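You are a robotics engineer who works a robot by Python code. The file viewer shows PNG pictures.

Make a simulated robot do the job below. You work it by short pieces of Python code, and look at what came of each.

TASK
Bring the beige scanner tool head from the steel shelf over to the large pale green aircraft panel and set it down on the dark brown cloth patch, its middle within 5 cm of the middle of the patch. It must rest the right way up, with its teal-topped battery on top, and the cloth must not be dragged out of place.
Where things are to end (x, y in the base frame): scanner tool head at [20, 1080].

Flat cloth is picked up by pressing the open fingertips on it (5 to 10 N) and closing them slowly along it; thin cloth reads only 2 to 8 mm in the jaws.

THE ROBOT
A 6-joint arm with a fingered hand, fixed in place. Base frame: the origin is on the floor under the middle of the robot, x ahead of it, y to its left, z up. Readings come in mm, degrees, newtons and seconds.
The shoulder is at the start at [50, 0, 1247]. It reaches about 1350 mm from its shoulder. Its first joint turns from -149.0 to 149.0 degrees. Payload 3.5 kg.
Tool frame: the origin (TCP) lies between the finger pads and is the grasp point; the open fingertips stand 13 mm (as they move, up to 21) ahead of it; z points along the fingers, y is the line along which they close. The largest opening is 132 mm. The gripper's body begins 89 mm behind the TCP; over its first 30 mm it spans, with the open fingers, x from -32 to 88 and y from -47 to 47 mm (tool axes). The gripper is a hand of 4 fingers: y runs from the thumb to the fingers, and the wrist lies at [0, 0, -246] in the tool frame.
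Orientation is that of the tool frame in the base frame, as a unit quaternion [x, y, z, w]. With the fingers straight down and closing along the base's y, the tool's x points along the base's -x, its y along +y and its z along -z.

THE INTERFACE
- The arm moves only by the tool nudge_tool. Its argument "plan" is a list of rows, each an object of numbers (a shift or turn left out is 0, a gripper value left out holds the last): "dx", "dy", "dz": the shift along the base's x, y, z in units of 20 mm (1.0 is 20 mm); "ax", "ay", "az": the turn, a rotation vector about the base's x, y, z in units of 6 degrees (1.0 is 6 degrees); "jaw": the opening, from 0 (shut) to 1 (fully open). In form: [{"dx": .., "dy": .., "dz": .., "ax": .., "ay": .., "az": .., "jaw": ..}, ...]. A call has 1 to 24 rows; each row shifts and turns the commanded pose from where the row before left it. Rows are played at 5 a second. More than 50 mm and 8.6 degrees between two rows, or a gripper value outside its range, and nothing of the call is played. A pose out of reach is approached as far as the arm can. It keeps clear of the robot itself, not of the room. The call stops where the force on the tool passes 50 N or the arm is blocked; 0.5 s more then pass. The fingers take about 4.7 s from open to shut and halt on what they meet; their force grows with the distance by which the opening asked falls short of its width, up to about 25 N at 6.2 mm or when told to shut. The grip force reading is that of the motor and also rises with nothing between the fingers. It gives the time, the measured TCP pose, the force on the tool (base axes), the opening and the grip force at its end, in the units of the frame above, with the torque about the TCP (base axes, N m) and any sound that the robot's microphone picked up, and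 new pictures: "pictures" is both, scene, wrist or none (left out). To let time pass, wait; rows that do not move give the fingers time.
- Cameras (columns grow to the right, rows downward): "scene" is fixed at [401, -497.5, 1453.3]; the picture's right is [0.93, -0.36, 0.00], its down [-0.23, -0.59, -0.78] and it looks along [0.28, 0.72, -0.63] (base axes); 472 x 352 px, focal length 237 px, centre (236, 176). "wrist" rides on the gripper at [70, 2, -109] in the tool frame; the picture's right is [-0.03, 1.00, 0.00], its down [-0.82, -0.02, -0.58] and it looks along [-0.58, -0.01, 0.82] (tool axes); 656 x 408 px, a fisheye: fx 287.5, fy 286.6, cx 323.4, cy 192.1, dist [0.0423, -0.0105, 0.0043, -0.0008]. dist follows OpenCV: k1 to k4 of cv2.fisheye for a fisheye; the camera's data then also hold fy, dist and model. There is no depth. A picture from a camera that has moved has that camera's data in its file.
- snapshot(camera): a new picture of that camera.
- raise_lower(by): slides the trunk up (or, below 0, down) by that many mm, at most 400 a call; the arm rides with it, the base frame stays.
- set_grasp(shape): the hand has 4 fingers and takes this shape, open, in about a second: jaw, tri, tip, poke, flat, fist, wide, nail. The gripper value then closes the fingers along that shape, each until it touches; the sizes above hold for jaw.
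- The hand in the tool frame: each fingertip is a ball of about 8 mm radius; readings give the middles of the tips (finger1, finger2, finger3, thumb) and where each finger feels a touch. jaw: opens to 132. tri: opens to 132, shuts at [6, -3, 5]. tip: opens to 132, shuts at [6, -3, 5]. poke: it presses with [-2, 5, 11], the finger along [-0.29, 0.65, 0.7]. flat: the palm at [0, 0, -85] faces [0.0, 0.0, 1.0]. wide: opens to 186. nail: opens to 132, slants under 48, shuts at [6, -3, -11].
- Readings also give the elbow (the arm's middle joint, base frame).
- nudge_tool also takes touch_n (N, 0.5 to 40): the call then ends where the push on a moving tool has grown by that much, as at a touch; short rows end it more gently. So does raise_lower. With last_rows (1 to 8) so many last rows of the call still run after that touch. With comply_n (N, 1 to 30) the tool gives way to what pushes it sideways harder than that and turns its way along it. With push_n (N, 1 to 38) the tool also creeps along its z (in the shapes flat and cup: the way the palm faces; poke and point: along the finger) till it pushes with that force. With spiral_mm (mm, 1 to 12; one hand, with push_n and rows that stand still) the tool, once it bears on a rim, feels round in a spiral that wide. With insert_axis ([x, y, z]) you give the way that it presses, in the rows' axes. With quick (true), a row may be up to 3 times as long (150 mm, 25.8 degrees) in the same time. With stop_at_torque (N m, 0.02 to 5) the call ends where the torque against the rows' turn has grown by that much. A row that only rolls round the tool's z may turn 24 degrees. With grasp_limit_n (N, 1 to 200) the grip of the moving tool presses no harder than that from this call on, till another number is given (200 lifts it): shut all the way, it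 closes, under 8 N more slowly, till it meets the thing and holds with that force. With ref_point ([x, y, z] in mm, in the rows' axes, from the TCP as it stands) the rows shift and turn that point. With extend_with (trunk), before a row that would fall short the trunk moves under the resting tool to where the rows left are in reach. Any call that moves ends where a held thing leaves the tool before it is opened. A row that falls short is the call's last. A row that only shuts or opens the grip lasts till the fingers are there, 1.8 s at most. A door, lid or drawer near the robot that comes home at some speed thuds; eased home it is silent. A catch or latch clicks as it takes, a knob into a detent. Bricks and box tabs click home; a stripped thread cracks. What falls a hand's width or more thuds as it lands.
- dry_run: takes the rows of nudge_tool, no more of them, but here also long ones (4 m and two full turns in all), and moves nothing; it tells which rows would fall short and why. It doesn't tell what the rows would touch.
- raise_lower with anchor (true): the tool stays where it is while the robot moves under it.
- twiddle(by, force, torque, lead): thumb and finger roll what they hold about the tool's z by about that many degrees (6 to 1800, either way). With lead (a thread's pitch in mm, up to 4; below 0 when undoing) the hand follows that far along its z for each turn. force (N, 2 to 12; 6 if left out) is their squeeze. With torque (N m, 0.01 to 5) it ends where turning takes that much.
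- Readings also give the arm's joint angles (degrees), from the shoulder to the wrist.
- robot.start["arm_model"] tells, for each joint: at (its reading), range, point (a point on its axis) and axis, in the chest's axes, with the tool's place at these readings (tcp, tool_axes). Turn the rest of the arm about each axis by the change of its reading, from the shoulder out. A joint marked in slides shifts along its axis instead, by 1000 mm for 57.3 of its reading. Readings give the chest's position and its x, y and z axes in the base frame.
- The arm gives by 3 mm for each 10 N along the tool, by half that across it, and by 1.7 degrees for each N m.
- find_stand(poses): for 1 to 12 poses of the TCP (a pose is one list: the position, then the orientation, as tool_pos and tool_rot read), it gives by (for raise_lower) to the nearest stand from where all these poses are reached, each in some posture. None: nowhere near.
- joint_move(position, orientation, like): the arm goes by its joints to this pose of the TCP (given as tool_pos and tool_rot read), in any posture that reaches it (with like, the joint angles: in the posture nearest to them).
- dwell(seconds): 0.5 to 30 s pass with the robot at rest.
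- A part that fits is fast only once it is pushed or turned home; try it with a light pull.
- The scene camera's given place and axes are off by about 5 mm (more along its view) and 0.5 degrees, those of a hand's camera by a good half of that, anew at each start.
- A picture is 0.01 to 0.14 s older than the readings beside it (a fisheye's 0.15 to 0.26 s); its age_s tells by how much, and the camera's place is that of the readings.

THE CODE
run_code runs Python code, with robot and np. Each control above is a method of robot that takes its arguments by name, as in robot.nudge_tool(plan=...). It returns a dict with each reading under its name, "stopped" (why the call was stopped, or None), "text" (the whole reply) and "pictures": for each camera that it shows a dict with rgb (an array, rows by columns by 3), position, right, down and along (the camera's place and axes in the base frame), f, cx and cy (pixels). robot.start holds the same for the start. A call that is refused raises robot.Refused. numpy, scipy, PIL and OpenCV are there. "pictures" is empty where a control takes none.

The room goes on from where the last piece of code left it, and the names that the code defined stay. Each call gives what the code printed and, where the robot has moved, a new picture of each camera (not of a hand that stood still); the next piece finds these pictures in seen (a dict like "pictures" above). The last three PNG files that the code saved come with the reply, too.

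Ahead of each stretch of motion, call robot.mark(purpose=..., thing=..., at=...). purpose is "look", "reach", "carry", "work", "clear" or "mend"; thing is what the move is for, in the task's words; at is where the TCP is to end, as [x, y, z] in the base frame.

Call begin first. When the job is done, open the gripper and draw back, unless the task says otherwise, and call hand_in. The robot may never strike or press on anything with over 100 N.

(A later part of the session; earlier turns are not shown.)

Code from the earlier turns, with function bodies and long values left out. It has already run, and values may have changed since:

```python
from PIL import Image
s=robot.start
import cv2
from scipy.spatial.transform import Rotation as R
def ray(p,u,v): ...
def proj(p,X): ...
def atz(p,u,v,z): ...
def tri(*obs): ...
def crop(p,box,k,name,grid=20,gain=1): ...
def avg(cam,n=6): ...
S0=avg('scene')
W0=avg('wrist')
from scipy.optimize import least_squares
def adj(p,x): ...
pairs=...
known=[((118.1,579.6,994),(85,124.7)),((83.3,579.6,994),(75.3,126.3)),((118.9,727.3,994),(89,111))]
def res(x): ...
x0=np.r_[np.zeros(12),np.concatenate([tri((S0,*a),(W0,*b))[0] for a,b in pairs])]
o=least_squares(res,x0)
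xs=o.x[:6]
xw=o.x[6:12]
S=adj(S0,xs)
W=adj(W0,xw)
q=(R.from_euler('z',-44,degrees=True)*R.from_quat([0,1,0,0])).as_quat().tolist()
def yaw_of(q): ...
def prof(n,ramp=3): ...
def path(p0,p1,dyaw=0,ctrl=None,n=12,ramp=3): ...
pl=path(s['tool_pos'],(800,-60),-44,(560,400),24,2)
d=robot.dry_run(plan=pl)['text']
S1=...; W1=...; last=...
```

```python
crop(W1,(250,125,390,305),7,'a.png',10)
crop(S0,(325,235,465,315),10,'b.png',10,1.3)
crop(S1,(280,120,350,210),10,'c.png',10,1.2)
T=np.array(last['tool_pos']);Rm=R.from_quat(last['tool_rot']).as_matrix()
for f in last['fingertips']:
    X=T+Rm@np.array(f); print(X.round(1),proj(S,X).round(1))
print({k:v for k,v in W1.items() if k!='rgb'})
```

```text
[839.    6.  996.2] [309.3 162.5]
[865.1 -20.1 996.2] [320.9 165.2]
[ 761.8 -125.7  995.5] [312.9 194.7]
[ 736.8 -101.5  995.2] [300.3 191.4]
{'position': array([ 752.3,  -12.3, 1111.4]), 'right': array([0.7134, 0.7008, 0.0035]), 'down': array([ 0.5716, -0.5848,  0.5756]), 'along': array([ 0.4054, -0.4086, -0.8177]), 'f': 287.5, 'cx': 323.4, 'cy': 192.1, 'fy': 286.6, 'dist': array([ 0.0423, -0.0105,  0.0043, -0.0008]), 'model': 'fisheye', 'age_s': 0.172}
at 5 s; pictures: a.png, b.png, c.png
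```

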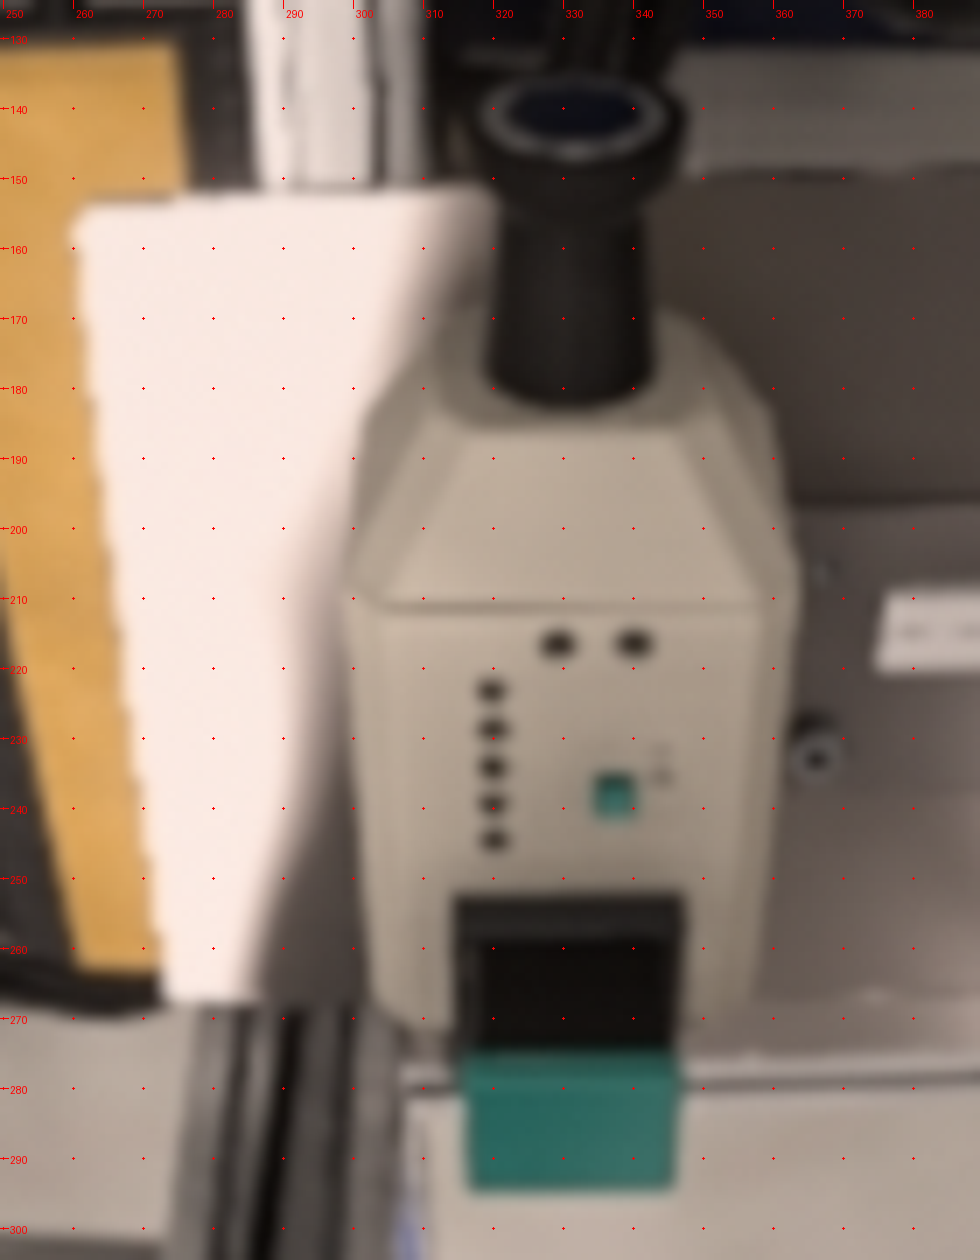

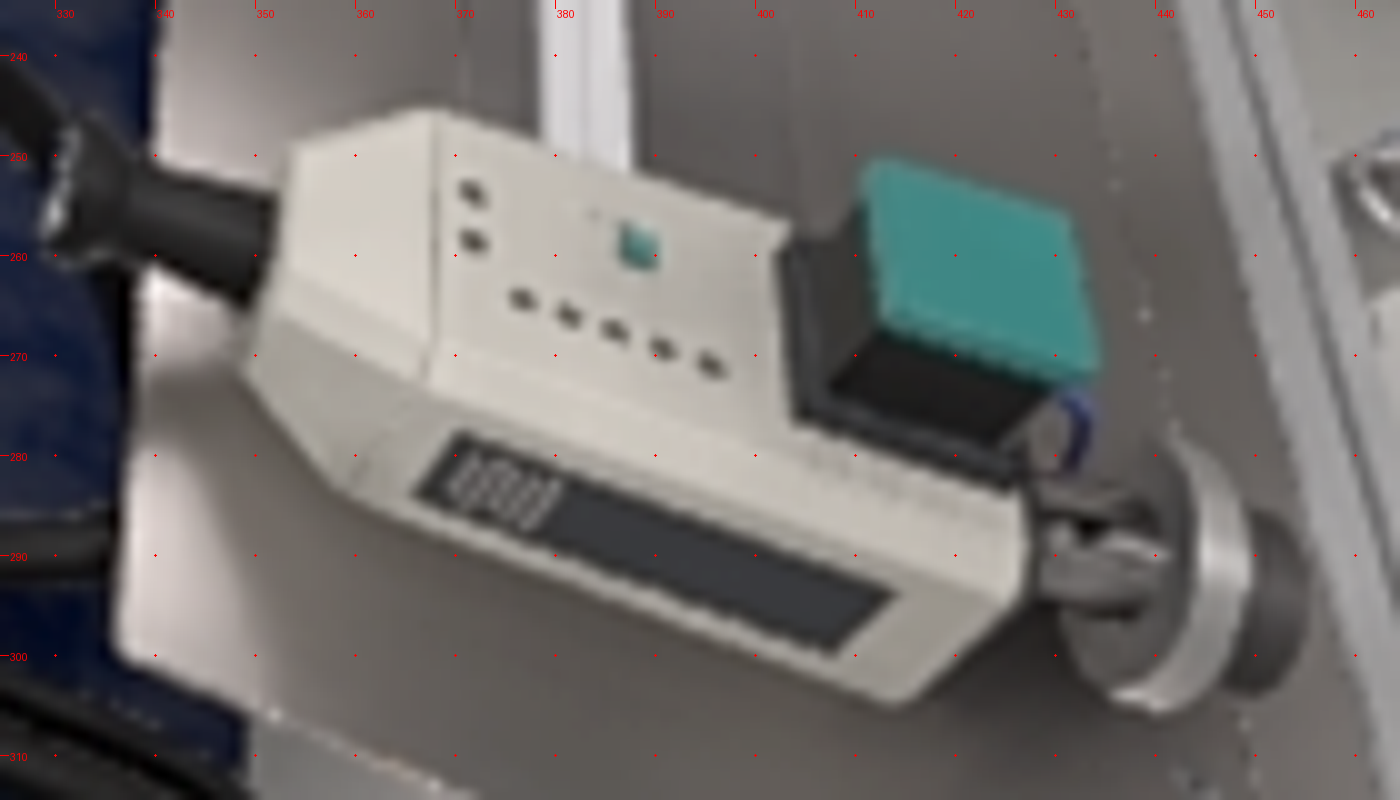

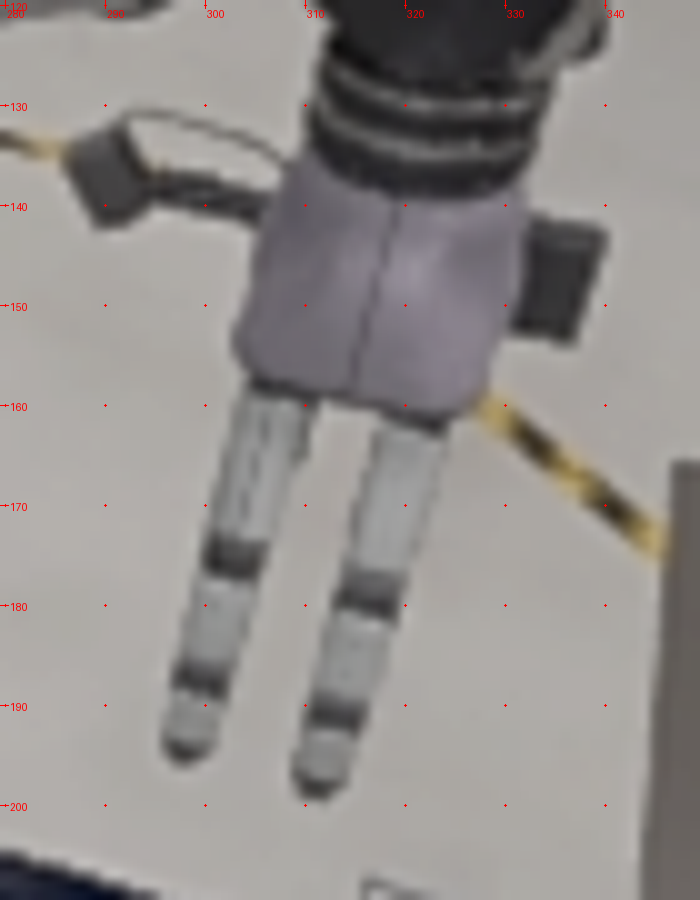

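```python
pairs1={'d1':((371.7,253.6),(340,216.4)),'d2':((371.9,258.5),(329.3,216.6)),'l1':((376.8,264.4),(319.8,223.2)),'l3':((386,267.5),(320,234)),'l5':((395.7,271),(320.2,244.5)),'btn':((388.6,258.8),(337.3,238.8)),
'tealFR':((411.8,250),(346.8,277.5)),'tealBR':((431.3,255.7),(345.7,294.3)),'tealBL':((434.5,271.5),(316.5,294.7)),'tealFL':((413.5,265),(315.5,277.7)),
'seamR':((367.8,245.5),(357.5,211.3)),'seamL':((368,268.5),(304.5,211.3)),'nose':((330.7,253),(331.5,141)),'shelf':((336,299.8),(260,154)),'shelf far':((346.5,165.3),(593,151.3)),'screw':((359,173.8),(569.5,172))}
known=[((118.1,579.6,993),(85,124.7)),((83.3,579.6,993),(75.3,126.3)),((118.9,727.3,993),(89,111)),((761.8,-125.7,992),(311.2,196.8)),((736.8,-101.5,992),(298.2,193.3))]
allp=[(a,b,W0) for a,b in pairs]+[(a,b,W1) for a,b in pairs1.values()]
def res(x):
    S=adj(S0,x[:6]);r=list(x[:3]/5)+list(x[3:6]/.5)+list(x[6:9]/2)+list(x[9:12]/.3)
    Ws={id(w):adj(w,x[6:12]) for w in (W0,W1)}
    for i,(a,b,w) in enumerate(allp):
        X=x[12+3*i:15+3*i]; r+=list((proj(S,X)-a)/.6)+list((proj(Ws[id(w)],X)-b)/1)
    for X,a in known: r+=list((proj(S,X)-a)/.7)
    return r
x0=np.r_[np.zeros(12),np.concatenate([tri((S0,*a),(w,*b))[0] for a,b,w in allp])]
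o=least_squares(res,x0);print(o.x[:12].round(2),o.cost)
xs=o.x[:6];xw=o.x[6:12];S=adj(S0,xs);W=adj(W0,xw);Wa=adj(W1,xw)
P=o.x[12:].reshape(-1,3);print(P[:10].round());PP=dict(zip(pairs1,P[10:]))
ax=np.array([np.cos(np.radians(-45)),np.sin(np.radians(-45)),0]);ay=np.array([-ax[1],ax[0],0]);O=(PP['seamR']+PP['seamL'])/2*[1,1,0]
def loc(X): return np.array([(X-O)@ax,(X-O)@ay,X[2]]).round(1)
for k,X in PP.items(): print(k,X.round(1),loc(X))
print(O)
def onplane(p,u,v,b):
    o,d=ray(p,u,v); return o+d*(b-(o-O)@ay)/(d@ay)
zt=PP['l3'][2]
for a in [(298.5,207),(363.7,207),(302.5,266),(357.5,266)]: print(a,loc(atz(Wa,*a,zt-10)))
```

```text
[ 0.26 -1.99 -4.36 -0.25 -0.79 -0.38  0.61  0.28 -1.74 -0.14  0.15 -0.11] 7.32612004018742
[[ 76. 457. 778.]
 [ 89. 498. 783.]
 [281. 614. 791.]
 [ 37. 813. 796.]
 [ 32. 773. 794.]
 [246. 443. 712.]
 [132. 324. 714.]
 [612. 510. 549.]
 [694. 592. 550.]
 [806. 563. 549.]]
d1 [1007.5 -224.9  719.9] [ 11.1  16.5 719.9]
d2 [ 995.  -239.5  718.4] [ 12.5  -2.6 718.4]
l1 [ 993.6 -262.6  718.6] [ 27.9 -19.9 718.6]
l3 [1013.2 -282.1  718.5] [ 55.5 -19.8 718.5]
l5 [1033.7 -302.6  718. ] [ 84.5 -19.9 718. ]
btn [1040.5 -263.2  726.2] [ 61.4  12.8 726.2]
tealFR [1085.5 -284.2  783.3] [108.1  29.7 783.3]
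tealBR [1123.5 -321.4  784.8] [161.3  30.2 784.8]
tealBL [1082.7 -362.4  784.7] [161.5 -27.6 784.7]
tealFL [1044.  -324.6  783.3] [107.4 -28.2 783.3]
seamR [1019.8 -194.5  720.9] [ -1.8  46.7 720.9]
seamL [ 956.2 -263.1  716.1] [  1.8 -46.7 716.1]
nose [ 910.1 -148.7  665.9] [-111.7    1.5  665.9]
shelf [ 846.2 -282.2  613.3] [ -62.5 -138.1  613.3]
shelf far [1381.7  308.6  635.3] [-101.6  658.4  635.3]
screw [1403.7  229.2  622.2] [-29.9 617.8 622.2]
[ 988.00823328 -228.75145511    0.        ]
(298.5, 207) [ -1.9 -57.7 708.5]
(363.7, 207) [-7.000e-01  5.970e+01  7.085e+02]
(302.5, 266) [161.6 -59.1 708.5]
(357.5, 266) [163.6  60.1 708.5]
at 5 s; pictures: none, as the robot has not moved
```

```python
for n,a in [('side top front',(367,273)),('side top rear',(426,295)),('side bot rear',(414,305.2)),('side bot front',(358,283)),('label tl',(370.5,277.3)),('label tr',(414.7,293.5)),('label br',(408,300)),('label bl',(365.5,284))]:
    print(n,loc(onplane(S,*a,-59)))
for n,a,b in [('flange top',(447,284),0),('flange near',(443,303),-45),('end',(455,293),-10),('end2',(450,303.5),-30),('taper top',(353.5,255),0),('batt base f',(404,276),-32),('batt base r',(426,284),-32)]:
    print(n,loc(onplane(S,*a,b)))
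# shelf height
for n,a,b in [('shelf near back',(455,350),(272.5,268))]:
    print(n,tri((S,*a),(Wa,*b)))
for z in (613,620):
  print([loc(atz(S,*a,z)) for a in [(336,299.8),(340,240),(346.5,165.3),(405,329)]])
  print([loc(atz(Wa,*a,z)) for a in [(260,154),(400,148.5),(593,151.3),(272.5,268)]])
print(loc(atz(S,455,331,615)),atz(S,455,331,615),loc(atz(S,463,316,615)))
```

```text
side top front [  1.7 -59.  707.3]
side top rear [170.9 -59.  704.1]
side bot rear [169.6 -59.  628.6]
side bot front [ -4.1 -59.  634.1]
label tl [ 17.5 -59.  691.4]
label tr [145.9 -59.  691.2]
label br [145.9 -59.  644.5]
label bl [ 16.9 -59.  644.6]
flange top [230.4  -0.  715.3]
flange near [230.6 -45.  675.7]
end [257.6 -10.  698.4]
end2 [256.6 -30.  665.2]
taper top [-41.8   0.  700. ]
batt base f [105.7 -32.  722.7]
batt base r [167.  -32.  721.1]
shelf near back (array([1071. , -522.7,  626.8]), [1.6, 1.6])
[array([ -63.9, -139.1,  613. ]), array([-77.5, 122. , 613. ]), array([-98.7, 690.3, 613. ]), array([ 143.4, -141.7,  613. ])]
[array([ -60.6, -137.7,  613. ]), array([-71.2, 139.2, 613. ]), array([-91.1, 691. , 613. ]), array([ 285.4, -152.6,  613. ])]
[array([ -65.2, -143. ,  620. ]), array([-78.7, 116. , 620. ]), array([-99.7, 679.6, 620. ]), array([ 140.4, -145.6,  620. ])]
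[array([ -64.2, -136. ,  620. ]), array([-74.7, 137. , 620. ]), array([-94.3, 681.2, 620. ]), array([ 277. , -150.6,  620. ])]
[283.4 -84.7 615. ] [1128.49174457 -489.0007294   615.        ] [316.9 -22.4 615. ]
at 5 s; pictures: none, as the robot has not moved
```

```python
def toolcam(p,r):
    T=np.array(r['tool_pos']);M=R.from_quat(r['tool_rot']).as_matrix();q=dict(p)
    q['position']=M.T@(p['position']-T)
    for k in('right','down','along'): q[k]=M.T@p[k]
    return q
Wt=toolcam(Wa,last);St=toolcam(S,last)
def atk(p,u,v,k,val):
    o,d=ray(p,u,v); return (o+d*(val-o[k])/d[k]).round(1)
for a in [(508,176),(494,137),(156,145)]: print(a,atk(Wt,*a,0,28))
for a in [(474,131),(175,139),(468,165),(455,225),(441,280),(530,190),(519,290),(180,200),(195,245),(207,285),(125,200)]: print(a,atk(Wt,*a,0,18))
for a in [(337,154),(340,142.5),(331,152),(290,142),(286,135)]: print(a,atk(St,*a,1,0),atk(St,*a,1,-15))
for a in [(327,160),(332,143),(303,155),(333,132)]: print(a,atk(St,*a,1,-30))
for a in [(316,179),(313,191)]: print(a,atk(St,*a,1,-75))
print(St['position'])
```

```text
(508, 176) [ 28.   57.  -47.1]
(494, 137) [ 28.   67.7 -18.8]
(156, 145) [ 28.  -64.2 -20.1]
(474, 131) [18.  75.1  9.9]
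(175, 139) [ 18.  -71.7   7.3]
(468, 165) [ 18.   56.  -23.7]
(455, 225) [ 18.   37.4 -56.7]
(441, 280) [ 18.   27.4 -74.9]
(530, 190) [ 18.   74.9 -40.8]
(519, 290) [ 18.   46.3 -80.5]
(180, 200) [ 18.  -46.  -42.8]
(195, 245) [ 18.  -32.9 -62.8]
(207, 285) [ 18.  -25.6 -75.4]
(125, 200) [ 18.  -69.7 -42.4]
(337, 154) [-52.6   0.  -98.5] [ -51.7  -15.  -107.6]
(340, 142.5) [ -50.9    0.  -134. ] [ -50.   -15.  -142.2]
(331, 152) [ -36.6    0.  -100.6] [ -36.   -15.  -109.7]
(290, 142) [  76.3    0.  -104.5] [  73.9  -15.  -113.5]
(286, 135) [  90.5    0.  -123.8] [  87.8  -15.  -132.3]
(327, 160) [-31.8 -30.  -92.5]
(332, 143) [ -31.6  -30.  -144.8]
(303, 155) [ 31.1 -30.  -91.2]
(333, 132) [ -26.5  -30.  -174.6]
(316, 179) [-17.9 -75.  -57. ]
(313, 191) [-18.9 -75.  -14.2]
[ -15.73504635 -591.78494976 -459.81540896]
at 5 s; pictures: none, as the robot has not moved
```

```python
R0=R.from_quat([0,1,0,0])
def ori(yaw,tilt): # tilt>0: wrist leans toward the nose (tool +x)
    return R.from_euler('z',yaw,degrees=True)*R.from_euler('y',-tilt,degrees=True)*R0
def rows(p0,Ra,p1,Rb,ctrl=None,n=10,ramp=3):
    p0=np.array(p0[:2],float);p1=np.array(p1[:2],float);c=(p0+p1)/2 if ctrl is None else np.array(ctrl,float)
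    t=np.linspace(0,1,400)[:,None];P=(1-t)**2*p0+2*t*(1-t)*c+t**2*p1
    L=np.r_[0,np.cumsum(np.linalg.norm(np.diff(P,axis=0),axis=1))];f=prof(n,ramp)
    rv=(Rb*Ra.inv()).as_rotvec();Rs=[R.from_rotvec(rv*x)*Ra for x in f]
    Q=np.c_[np.interp(f*L[-1],L,P[:,0]),np.interp(f*L[-1],L,P[:,1]),[246.3*r.as_matrix()[2,2] for r in Rs]];D=np.diff(Q,axis=0)
    print('len',L[-1].round(),'max step',np.linalg.norm(D,axis=1).max().round(1))
    return [dict(zip(('dx','dy','dz','ax','ay','az'),map(float,np.r_[d/20,np.degrees(rv)*df/6]))) for d,df in zip(D,np.diff(f))]
Rg=ori(-45.1,8);print(Rg.as_matrix().round(3))
G=O+83*ax+0.9*ay;print(G)
pl=rows((800,-60),ori(-44,0),G,Rg,n=11)
d=robot.dry_run(plan=pl)['text'];print(d)
if d.startswith('every'):
    robot.mark(purpose='reach',thing='scanner tool head',at=[float(G[0]),float(G[1]),701])
    last=robot.raise_lower(by=-190);print(last['text'])
    if not last['stopped']:
        last=robot.nudge_tool(plan=pl);print(last['text'])
        W2=avg('wrist',4);S2=avg('scene',4);r2=last
        crop(W2,(100,40,560,360),3,'a.png',20)
        crop(S2,(320,140,472,330),6,'b.png',10)
```

```text
[[-0.699  0.708  0.098]
 [ 0.701  0.706 -0.099]
 [-0.139  0.    -0.99 ]]
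[1047.33449223 -286.80492184    0.        ]
len 336.0 max step 42.0
every row is in reach
fingertips at the last pose, as now bent (base frame): [[1088.0, -223.0, 996.0], [1113.0, -248.0, 1001.0], [1008.0, -353.0, 1001.0], [983.0, -327.0, 996.0]]
t: 7.7
tool_pos: [800.9, -60.7, 810.1]
tool_rot: [0.375, 0.927, 0.001, -0.001]
contact_force: [0.0, 0.0, 0.4]
wrist_torque: [0.04, 0.0, 0.0]
grip_width: 131.7
gripper_force: 0.1
shape: jaw
fingertips: [[18.7, 74.3, 4.9], [-18.2, 73.6, 4.8], [-17.4, -74.1, 4.8], [17.4, -74.1, 5.2]]
joint angles: [4.6, 0.0, 8.0, 7.6, 0.1, -90.0, -50.6]
elbow: [699.4, -53.2, 1057.0]
trunk travel left (down, up): [-722.0, 248.0]
chest position: [-1.2, 0.4, 1056.1]
chest axes: [[1.0, 0.0, -0.0001], [0.0, 1.0, 0.0], [0.0001, 0.0, 1.0]]
t: 10.3
tool_pos: [1047.6, -285.9, 813.3]
tool_rot: [0.381, 0.922, -0.028, 0.063]
contact_force: [-0.3, 0.6, 0.1]
wrist_torque: [0.02, -0.01, 0.05]
grip_width: 131.7
gripper_force: 0.1
shape: jaw
fingertips: [[18.7, 74.3, 4.9], [-18.2, 73.6, 4.8], [-17.4, -74.1, 4.8], [17.4, -74.1, 5.2]]
joint angles: [15.1, 0.0, 15.3, 14.9, -4.0, -83.2, -59.9]
elbow: [926.0, -236.6, 1058.6]
joints allow a turn about the tool's z of: [230.0, -110.0]
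trunk travel left (down, up): [-722.0, 248.0]
chest position: [0.1, 0.3, 1057.9]
chest axes: [[1.0, 0.0, 0.0001], [0.0, 1.0, -0.0002], [-0.0001, 0.0002, 1.0]]
at 10 s; pictures: scene, wrist, a.png, b.png
```

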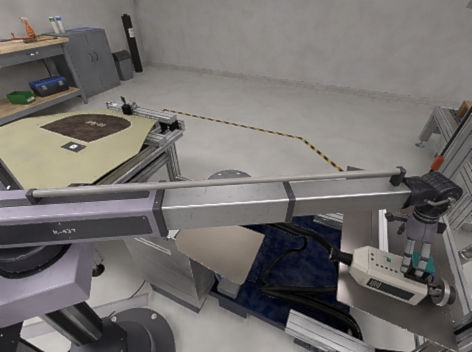

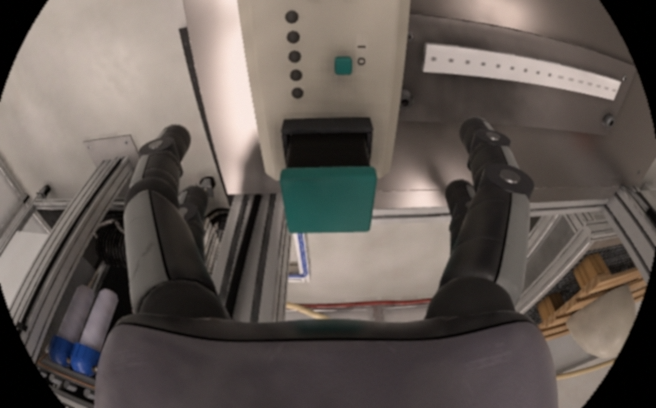

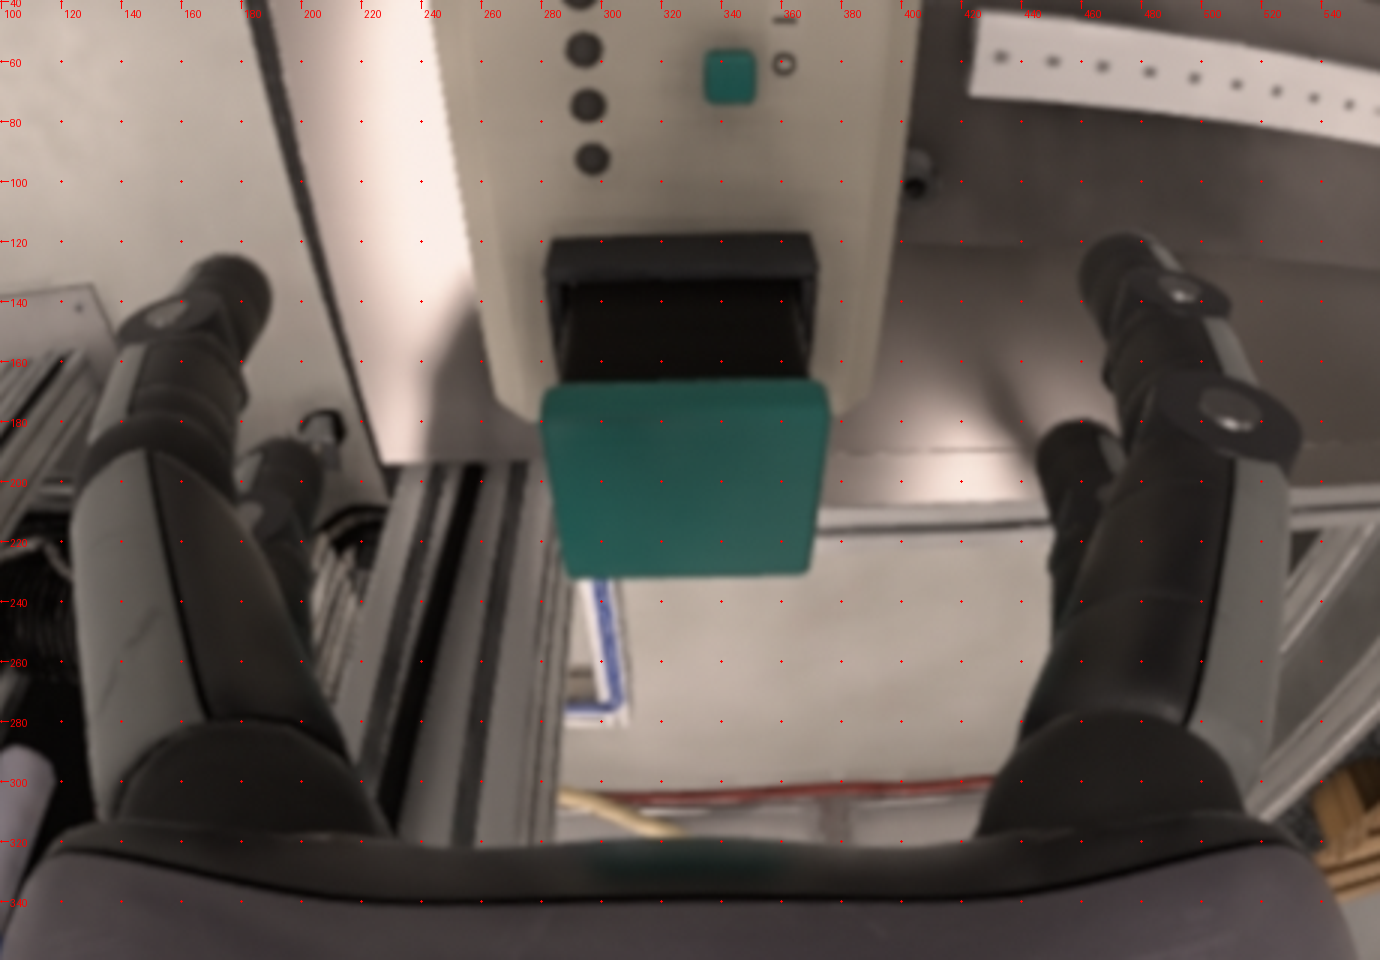

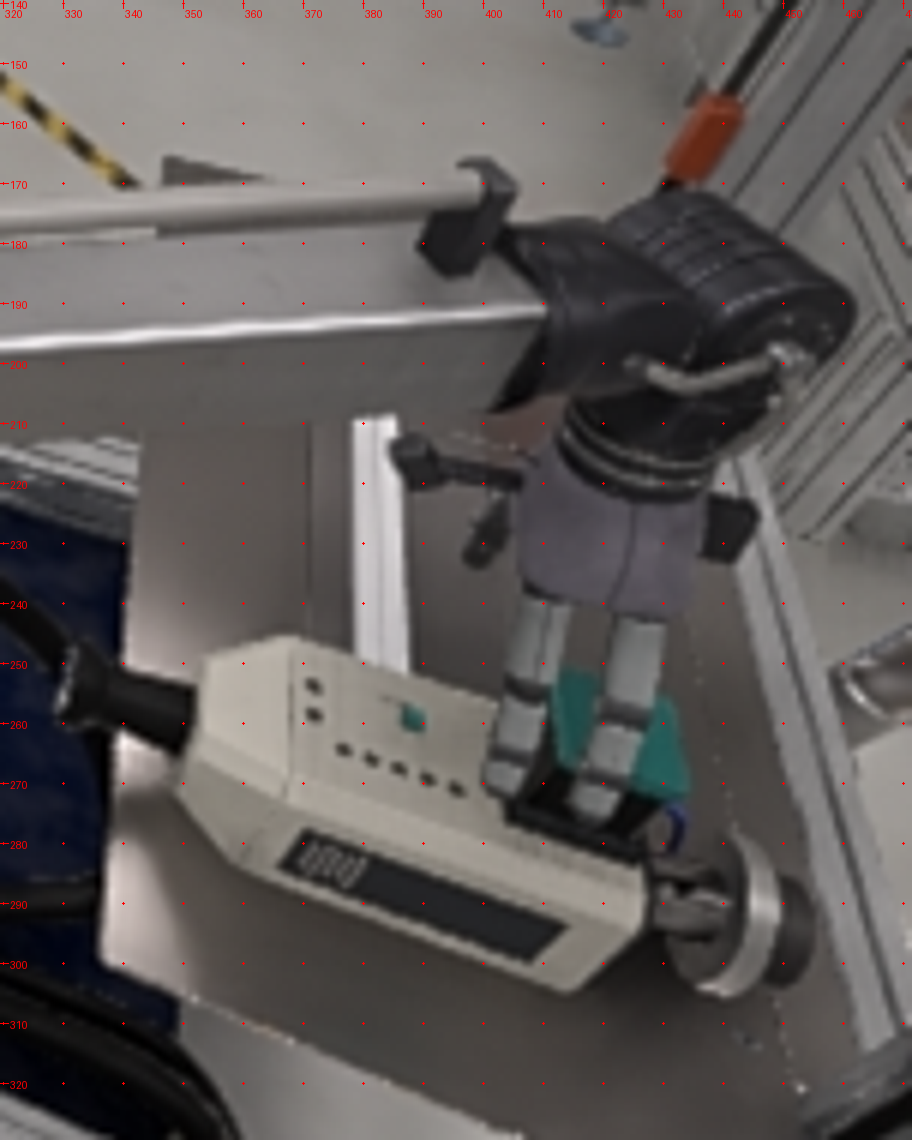

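```python
Wb=adj(W2,xw)
for k,c in [('l5',(297,92.5)),('l3',(294.2,56)),('l1',(291.7,16.5)),('btn',(343,66)),('tealBL',(289,232)),('tealBR',(369,230.5)),('tealFL',(280.5,173)),('tealFR',(376,171))]:
    X,e=tri((Wa,*pairs1[k][1]),(Wb,*c));X3,e3=tri((S,*pairs1[k][0]),(Wa,*pairs1[k][1]),(Wb,*c));print(k,loc(X),e,loc(X3),e3)
for cam in (Wb,W2):
  Wbt=toolcam(cam,r2);T=np.array(r2['tool_pos']);M=R.from_quat(r2['tool_rot']).as_matrix()
  for a in [(244,45),(406,45),(264,170),(390,168)]:
    X=atz(cam,*a,706);print(a,loc(X),(M.T@(X-T+[0,0,110])).round(1))
print(loc(T),[loc(T+M@np.array(f)) for f in r2['fingertips']])
print([proj(S,T+M@(np.array(f)+[0,0,3])).round(1) for f in r2['fingertips']])
crop(S2,(0,95,170,195),8,'a.png',10)
```

```text
l5 [ 82.3 -18.3 719.9] [1.6, 1.6] [ 84.7 -18.6 716.7] [0.5, 1.6, 1.9]
l3 [ 55.1 -18.4 718.7] [1.4, 1.4] [ 56.  -18.6 717.2] [0.3, 1.4, 1.6]
l1 [ 27.7 -18.4 718.9] [1.5, 1.5] [ 28.3 -18.6 717.2] [0.6, 1.5, 1.7]
btn [ 60.1  14.  727.6] [1.4, 1.4] [ 61.5  14.  725.4] [0.5, 1.4, 1.7]
tealBL [173.6 -27.5 774.2] [1.6, 1.6] [162.5 -26.1 782.8] [0.7, 1.9, 1.8]
tealBR [134.4  28.1 803. ] [0.9, 0.9] [161.7  31.9 783.2] [0.8, 2.0, 2.1]
tealFL [109.8 -26.6 779.2] [2.3, 2.3] [108.3 -26.3 781.1] [0.7, 2.4, 2.3]
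tealFR [ 97.6  29.5 791.1] [1.3, 1.3] [107.8  31.2 782.1] [1.3, 1.9, 2.5]
(244, 45) [ 47.4 -53.9 706. ] [ 34.5 -55.6  -7.3]
(406, 45) [ 49.6  62.2 706. ] [32.1 60.5 -7.4]
(264, 170) [164.1 -55.  706. ] [-81.1 -56.8   8.7]
(390, 168) [164.2  62.8 706. ] [-81.4  60.9   8.3]
(244, 45) [ 47.4 -54.4 706. ] [ 34.6 -56.1  -7.3]
(406, 45) [ 49.9  60.8 706. ] [31.9 59.1 -7.4]
(264, 170) [163.  -55.7 706. ] [-79.9 -57.6   8.6]
(390, 168) [163.4  61.  706. ] [-80.5  59.1   8.2]
[ 82.5   1.7 813.3] [array([ 64.6,  76. , 805.6]), array([101.1,  75.3, 810.8]), array([100.5, -72.4, 811.2]), array([ 66.1, -72.4, 806. ])]
[array([398.2, 231.4]), array([411.3, 234.3]), array([416.5, 272.6]), array([402.2, 268.9])]
at 10 s; pictures: a.png
```

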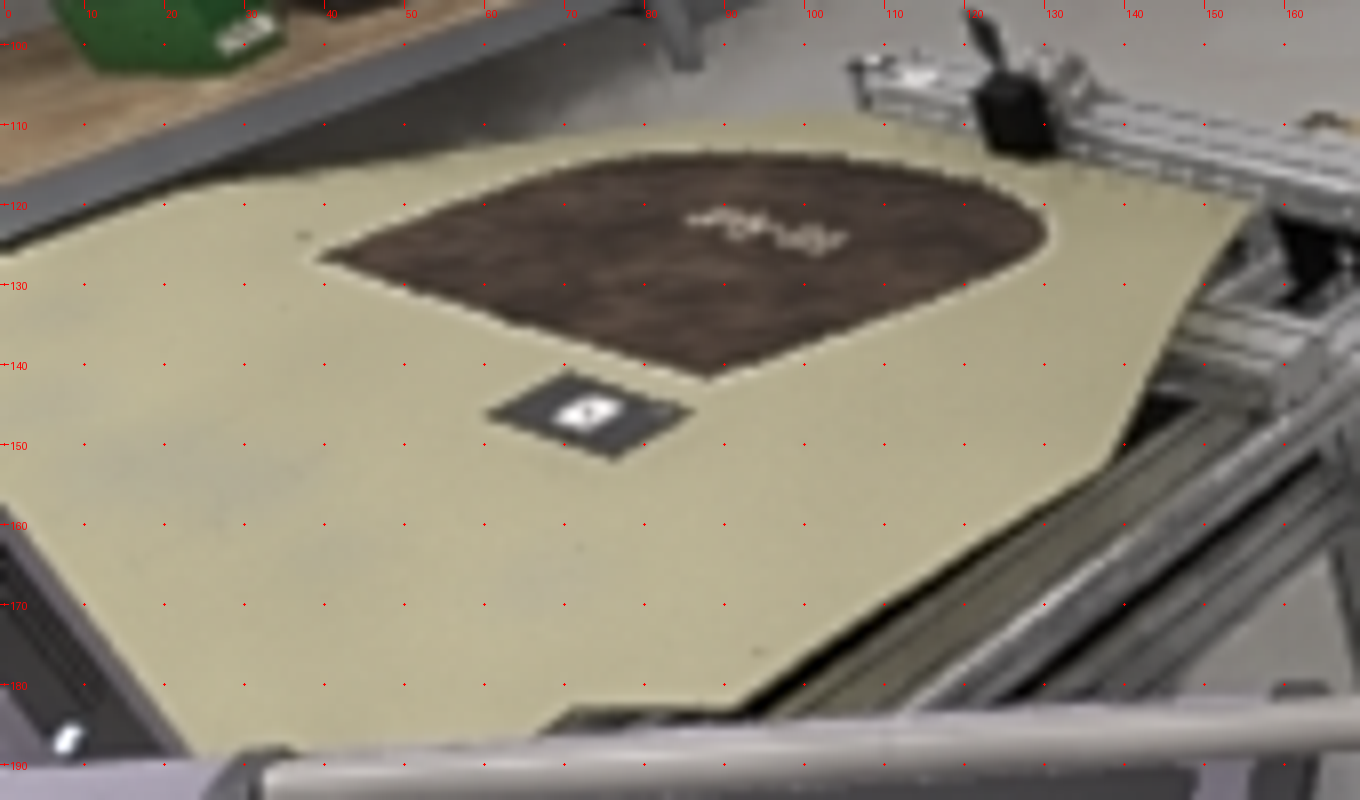

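```python
robot.mark(purpose='reach',thing='scanner tool head',at=[1047,-286,695])
last=robot.raise_lower(by=-118,touch_n=4);print(last['text'])
W3=avg('wrist',2);r3=last
Image.fromarray(W3['rgb']).save('a.png')
if not last['stopped']:
    last=robot.nudge_tool(plan=[{'jaw':0}]);print(last['text'])
    S3=avg('scene',3);crop(S3,(320,190,472,330),7,'b.png',10)
```

```text
t: 18.1
tool_pos: [1047.0, -287.2, 696.2]
tool_rot: [0.381, 0.922, -0.028, 0.064]
contact_force: [0.1, 0.0, 0.2]
wrist_torque: [0.0, -0.04, 0.01]
grip_width: 131.7
gripper_force: 0.0
shape: jaw
fingertips: [[18.7, 74.3, 4.9], [-18.2, 73.6, 4.8], [-17.4, -74.1, 4.8], [17.4, -74.1, 5.2]]
joint angles: [15.1, 0.0, 15.3, 14.9, -4.0, -83.1, -59.9]
elbow: [927.1, -239.8, 938.4]
trunk travel left (down, up): [-604.0, 366.0]
chest position: [-0.7, -0.2, 939.2]
chest axes: [[1.0, 0.0, 0.0], [0.0, 1.0, 0.0], [0.0, 0.0, 1.0]]
t: 19.4
tool_pos: [1047.2, -287.0, 696.2]
tool_rot: [0.381, 0.922, -0.029, 0.063]
contact_force: [1.0, 0.9, 1.6]
mean force: [0.69, 0.38, 0.15]
wrist_torque: [-0.04, 0.08, 0.01]
grip_width: 119.3
gripper_force: 25.2
shape: jaw
fingertips: [[17.8, 67.6, 5.3], [-17.7, 66.9, 6.2], [-18.1, -64.9, 5.8], [18.1, -64.3, 5.8]]
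touch: [[18.5, 62.2, 4.3], [-17.6, 62.2, 4.4], [-18.5, -60.3, 6.0], [18.5, -60.3, 3.1]]
joint angles: [15.1, 0.0, 15.3, 15.0, -4.1, -83.2, -59.9]
elbow: [924.9, -234.0, 940.7]
joints allow a turn about the tool's z of: [230.0, -110.0]
trunk travel left (down, up): [-604.0, 366.0]
chest position: [-0.8, -0.1, 939.2]
chest axes: [[1.0, 0.0, 0.0001], [0.0, 1.0, -0.0001], [-0.0001, 0.0001, 1.0]]
at 19 s; pictures: scene, wrist, a.png, b.png
```

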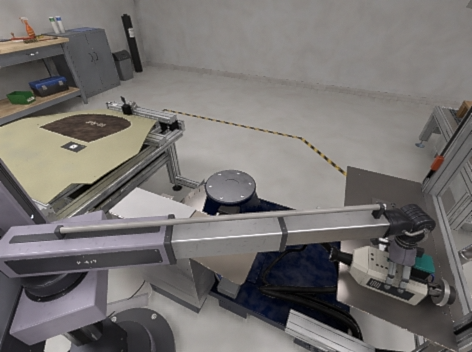

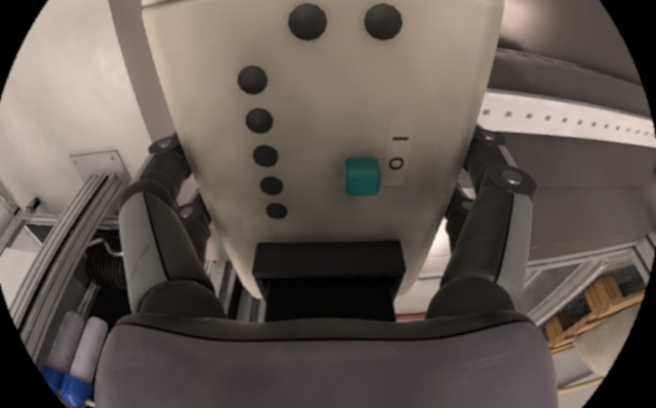

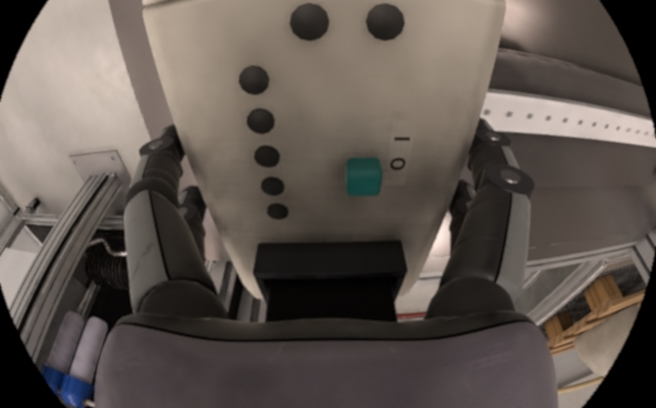

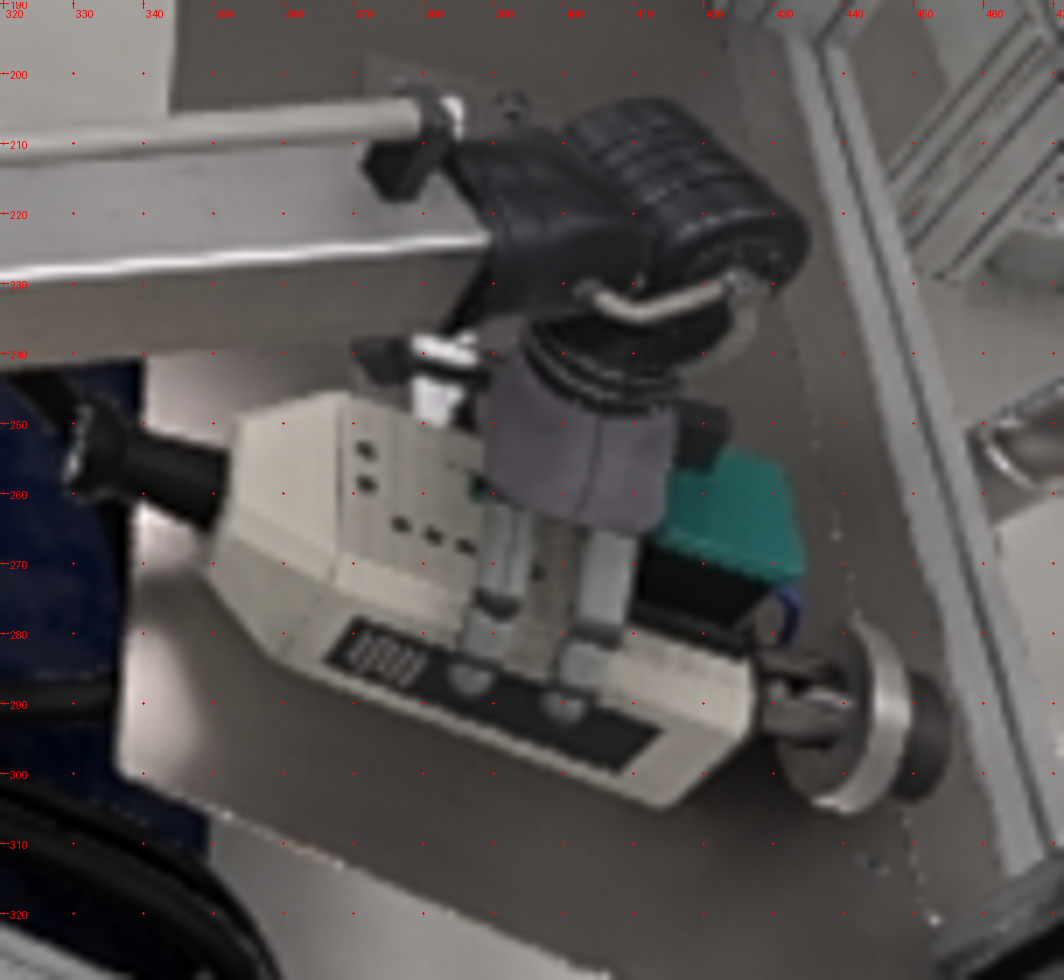

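```python
W4=avg('wrist',2);r4=last
robot.mark(purpose='carry',thing='scanner tool head',at=[20,1085,865])
last=robot.raise_lower(by=20);print(last['text'])
W5=avg('wrist',2)
def dots(p,guess=((307,21),(383,21),(252,79),(259,120),(265,155),(271,185),(276,211))):
    g=cv2.GaussianBlur(p['rgb'].astype(float).mean(2),(0,0),1);out=[]
    for u,v in guess:
        for it in range(3):
            r=24 if v<40 else (18 if v<140 else 13)
            u0,v0=int(round(u-r)),max(0,int(round(v-r)));w=g[v0:int(round(v+r))+1,u0:int(round(u+r))+1]
            m=w<(w.min()+np.percentile(w,90))/2;yy,xx=np.nonzero(m);u,v=u0+xx.mean(),v0+yy.mean()
        out.append((u,v))
    return np.array(out).round(1)
print(dots(W4).tolist());print(dots(W5).tolist())
```

```text
t: 20.6
tool_pos: [1048.0, -287.6, 718.6]
tool_rot: [0.381, 0.922, -0.028, 0.062]
contact_force: [-1.1, 0.7, -19.9]
wrist_torque: [0.0, 0.02, 0.03]
grip_width: 118.5
gripper_force: 24.6
shape: jaw
fingertips: [[17.8, 67.6, 5.3], [-17.7, 66.9, 6.2], [-18.1, -64.9, 5.8], [18.8, -64.5, 6.5]]
touch: [[18.2, 62.2, 4.3], [-17.8, 62.0, 5.7], [-18.5, -59.2, 5.4], [18.9, -59.8, 2.7]]
joint angles: [15.1, 0.0, 15.3, 15.0, -4.0, -83.2, -59.9]
elbow: [928.9, -236.0, 965.6]
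trunk travel left (down, up): [-624.0, 346.0]
chest position: [0.7, 0.3, 964.0]
chest axes: [[1.0, 0.0, -0.0017], [0.0, 1.0, 0.0005], [0.0017, -0.0005, 1.0]]
[[307.2, 22.1], [382.6, 21.9], [252.3, 79.8], [259.0, 120.7], [265.3, 155.8], [271.2, 185.5], [276.5, 210.4]]
[[308.2, 22.1], [383.3, 22.0], [253.5, 79.4], [260.1, 120.0], [266.5, 154.9], [272.3, 184.5], [277.4, 209.2]]
at 21 s; pictures: scene, wrist
```

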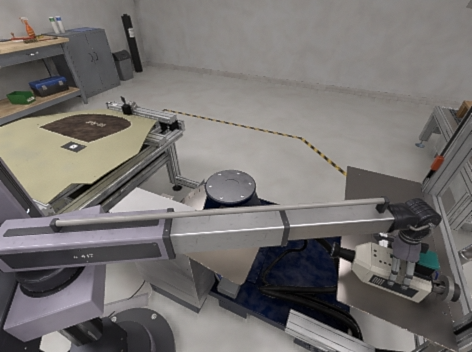

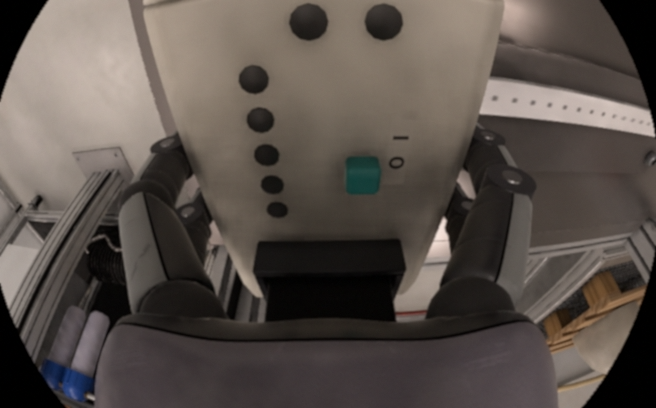

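```python
from scipy.spatial import cKDTree
def contour(p,seed,thr,k=4):
    g=cv2.resize(p['rgb'][:,:,1],None,fx=k,fy=k,interpolation=cv2.INTER_CUBIC)
    m=(g<thr).astype('uint8');n,l=cv2.connectedComponents(m);m=(l==l[seed[1]*k,seed[0]*k]).astype('uint8')
    c=max(cv2.findContours(m,cv2.RETR_EXTERNAL,cv2.CHAIN_APPROX_NONE)[0],key=len)[:,0]
    return (c+.5)/k-.5
cs=contour(S2,(80,130),118);cw=contour(W0,(540,60),100)
cw=cw[(cw[:,1]>3)&(np.hypot(cw[:,0]-323,cw[:,1]-192)<328)&~((cw[:,0]<525)&(cw[:,1]>112))&(cw[:,1]<176)&(cw[:,0]<640)&(cw[:,0]>460)][::12]
print(len(cs),len(cw))
def surf(c,x,y):
    a=(x-20)/1000;b=(y-1080)/1000; return c[0]+1000*(c[1]*a+c[2]*b+c[3]*a*a+c[4]*a*b+c[5]*b*b)
def hit(c,o,D):
    t=(790-o[2])/D[:,2]
    for i in range(25):
        X=o+D*t[:,None];t=(surf(c,X[:,0],X[:,1])-o[2])/D[:,2]
    return o+D*t[:,None]
Dw=np.array([ray(W,*a)[1] for a in cw]);tree=cKDTree(cs)
def res(c):
    X=hit(c,W['position'],Dw);r=[cv2.pointPolygonTest(cs.astype('float32'),tuple(map(float,proj(S,x))),True)/.5 for x in X]
    return r+[(surf(c,*p[:2])-p[2])/1.5 for p in P[:5]]+list(c[3:]/.3)
o=least_squares(res,[785,0,0,0,0,0],loss='soft_l1',diff_step=None,x_scale=[10,.05,.05,.1,.1,.1],jac=lambda c:np.array([(np.array(res(c+e))-np.array(res(c-e)))/(2*e.sum()) for e in np.diag([1,.005,.005,.02,.02,.02])]).T);cq=o.x;print(cq.round(3),o.cost)
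Ds=np.array([ray(S,*a)[1] for a in cs]);XC=hit(cq,S['position'],Ds)
m=cv2.moments(XC[:,:2].astype('float32'));print('centroid',m['m10']/m['m00'],m['m01']/m['m00'],cv2.minAreaRect(XC[:,:2].astype('float32')))
print(XC[::40].round())
for n,a in [('rail end',(172,114)),('rail far',(108,102)),('handle',(121,96))]: print(n,[atz(S,*a,z).round() for z in (760,800,840)])
```

```text
734 104
code16:12: RuntimeWarning: overflow encountered in multiply
  a=(x-20)/1000;b=(y-1080)/1000; return c[0]+1000*(c[1]*a+c[2]*b+c[3]*a*a+c[4]*a*b+c[5]*b*b)
code16:12: RuntimeWarning: invalid value encountered in add
  a=(x-20)/1000;b=(y-1080)/1000; return c[0]+1000*(c[1]*a+c[2]*b+c[3]*a*a+c[4]*a*b+c[5]*b*b)
code2:17: RuntimeWarning: invalid value encountered in matmul
  d=np.array(X,float)-p['position']; c=np.array([d@p['right'],d@p['down'],d@p['along']])
[ 7.89819e+02 -1.66000e-01 -5.80000e-02  7.40000e-02 -3.18000e-01
 -1.26000e-01] 259.3116839446942
centroid 36.66124637975358 1041.5966572770449 ((47.793373107910156, 1050.2762451171875), (389.3943786621094, 393.1075744628906), 51.7254524230957)
[[  -9. 1237.  784.]
 [ -61. 1209.  797.]
 [-107. 1167.  810.]
 [-148. 1113.  820.]
 [-187. 1059.  827.]
 [-204. 1009.  829.]
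 [-151.  962.  819.]
 [ -99.  923.  811.]
 [ -46.  881.  804.]
 [   5.  840.  798.]
 [  54.  824.  794.]
 [ 101.  851.  790.]
 [ 150.  888.  784.]
 [ 202.  935.  776.]
 [ 247. 1041.  761.]
 [ 190. 1178.  752.]
 [ 128. 1222.  757.]
 [  67. 1238.  767.]
 [  10. 1235.  780.]]
rail end [array([ 519., 1081.,  760.]), array([513., 990., 800.]), array([506., 900., 840.])]
rail far [array([  99., 1466.,  760.]), array([ 116., 1353.,  800.]), array([ 134., 1240.,  840.])]
handle [array([ 191., 1561.,  760.]), array([ 203., 1443.,  800.]), array([ 215., 1324.,  840.])]
at 21 s; pictures: none, as the robot has not moved
```

```python
def hit(c,o,D):
    t=(790-o[2])/D[:,2]
    f=lambda t:(o[2]+D[:,2]*t)-surf(c,o[0]+D[:,0]*t,o[1]+D[:,1]*t)
    for i in range(15):
        t=t-np.clip(f(t)/np.minimum(f(t+.5)-f(t-.5),-.05),-50,50)
    return o+D*t[:,None]
im=cv2.resize(W0['rgb'],None,fx=2,fy=2)
for a in cw: cv2.circle(im,tuple(int(2*v) for v in a),2,(255,0,0),-1)
Image.fromarray(im).save('a.png')
def fit(res,c0): return least_squares(res,c0,loss='cauchy',x_scale=[10,.05,.05,.1,.1,.1],jac=lambda c:np.array([(np.array(res(c+e))-np.array(res(c-e)))/(2*e.sum()) for e in np.diag([1,.005,.005,.02,.02,.02])]).T)
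o=fit(res,[780,-.05,-.08,-.05,-.1,-.1]);cq=o.x;print(cq.round(3),o.cost);print(np.round(o.fun,1))
im=cv2.resize(S2['rgb'][95:195,:170],None,fx=8,fy=8,interpolation=cv2.INTER_CUBIC)
for a in cs[::3]: cv2.circle(im,(int((a[0]+.5)*8),int((a[1]-94.5)*8)),1,(0,0,255),-1)
for x in hit(cq,W['position'],Dw):
    a=proj(S,x);cv2.circle(im,(int((a[0]+.5)*8),int((a[1]-94.5)*8)),2,(255,0,0),-1)
Image.fromarray(im).save('b.png')
XC=hit(cq,S['position'],Ds)
m=cv2.moments(XC[:,:2].astype('float32'));print('centroid',m['m10']/m['m00'],m['m01']/m['m00'],cv2.minAreaRect(XC[:,:2].astype('float32')))
```

```text
[ 7.84659e+02 -1.28000e-01 -8.60000e-02 -5.00000e-02 -3.15000e-01
 -1.63000e-01] 64.22718708297033
[ -2.2  -1.5   0.2   0.4   0.4   0.3  -0.    0.4   0.1   0.1   0.3  -0.
  -0.1   0.1   0.1  -0.2  -0.7  -0.1   0.2  -0.1  -0.5  -0.3  -0.2  -0.1
  -0.3  -0.2   0.3   0.2   0.2  -0.3  -0.2  -0.8  -0.6  -0.2  -0.7  -0.6
  -0.7  -0.3  -0.2  -0.5  -0.4  -0.7 -10.6  -9.8  -9.4  -9.2  -9.5  -8.5
  -6.5  -5.2  -4.2  -4.8  -5.8  -6.3  -7.7  -8.6 -10.2 -12.1 -13.7 -15.5
 -16.7 -18.5 -24.5 -20.  -17.3 -16.5 -16.   -0.   -0.3  -0.1  -0.1  -0.
  -0.2  -0.4  -0.2   0.1   0.3   0.1   0.3   0.3  -0.2   0.1  -0.    0.3
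   0.2   0.2   0.1   0.2   0.1  -0.3  -0.3  -0.3  -0.3  -0.    0.2   0.3
  -0.2  -0.3   0.1   0.   -0.3  -0.1  -0.3  -0.4   0.2  -0.1  -0.1  -0.5
   0.7  -0.2  -1.1  -0.5]
centroid 29.788201665311494 1060.636626821273 ((41.21485900878906, 1070.671875), (397.4496154785156, 430.7535400390625), 48.91793441772461)
at 21 s; pictures: a.png, b.png
```

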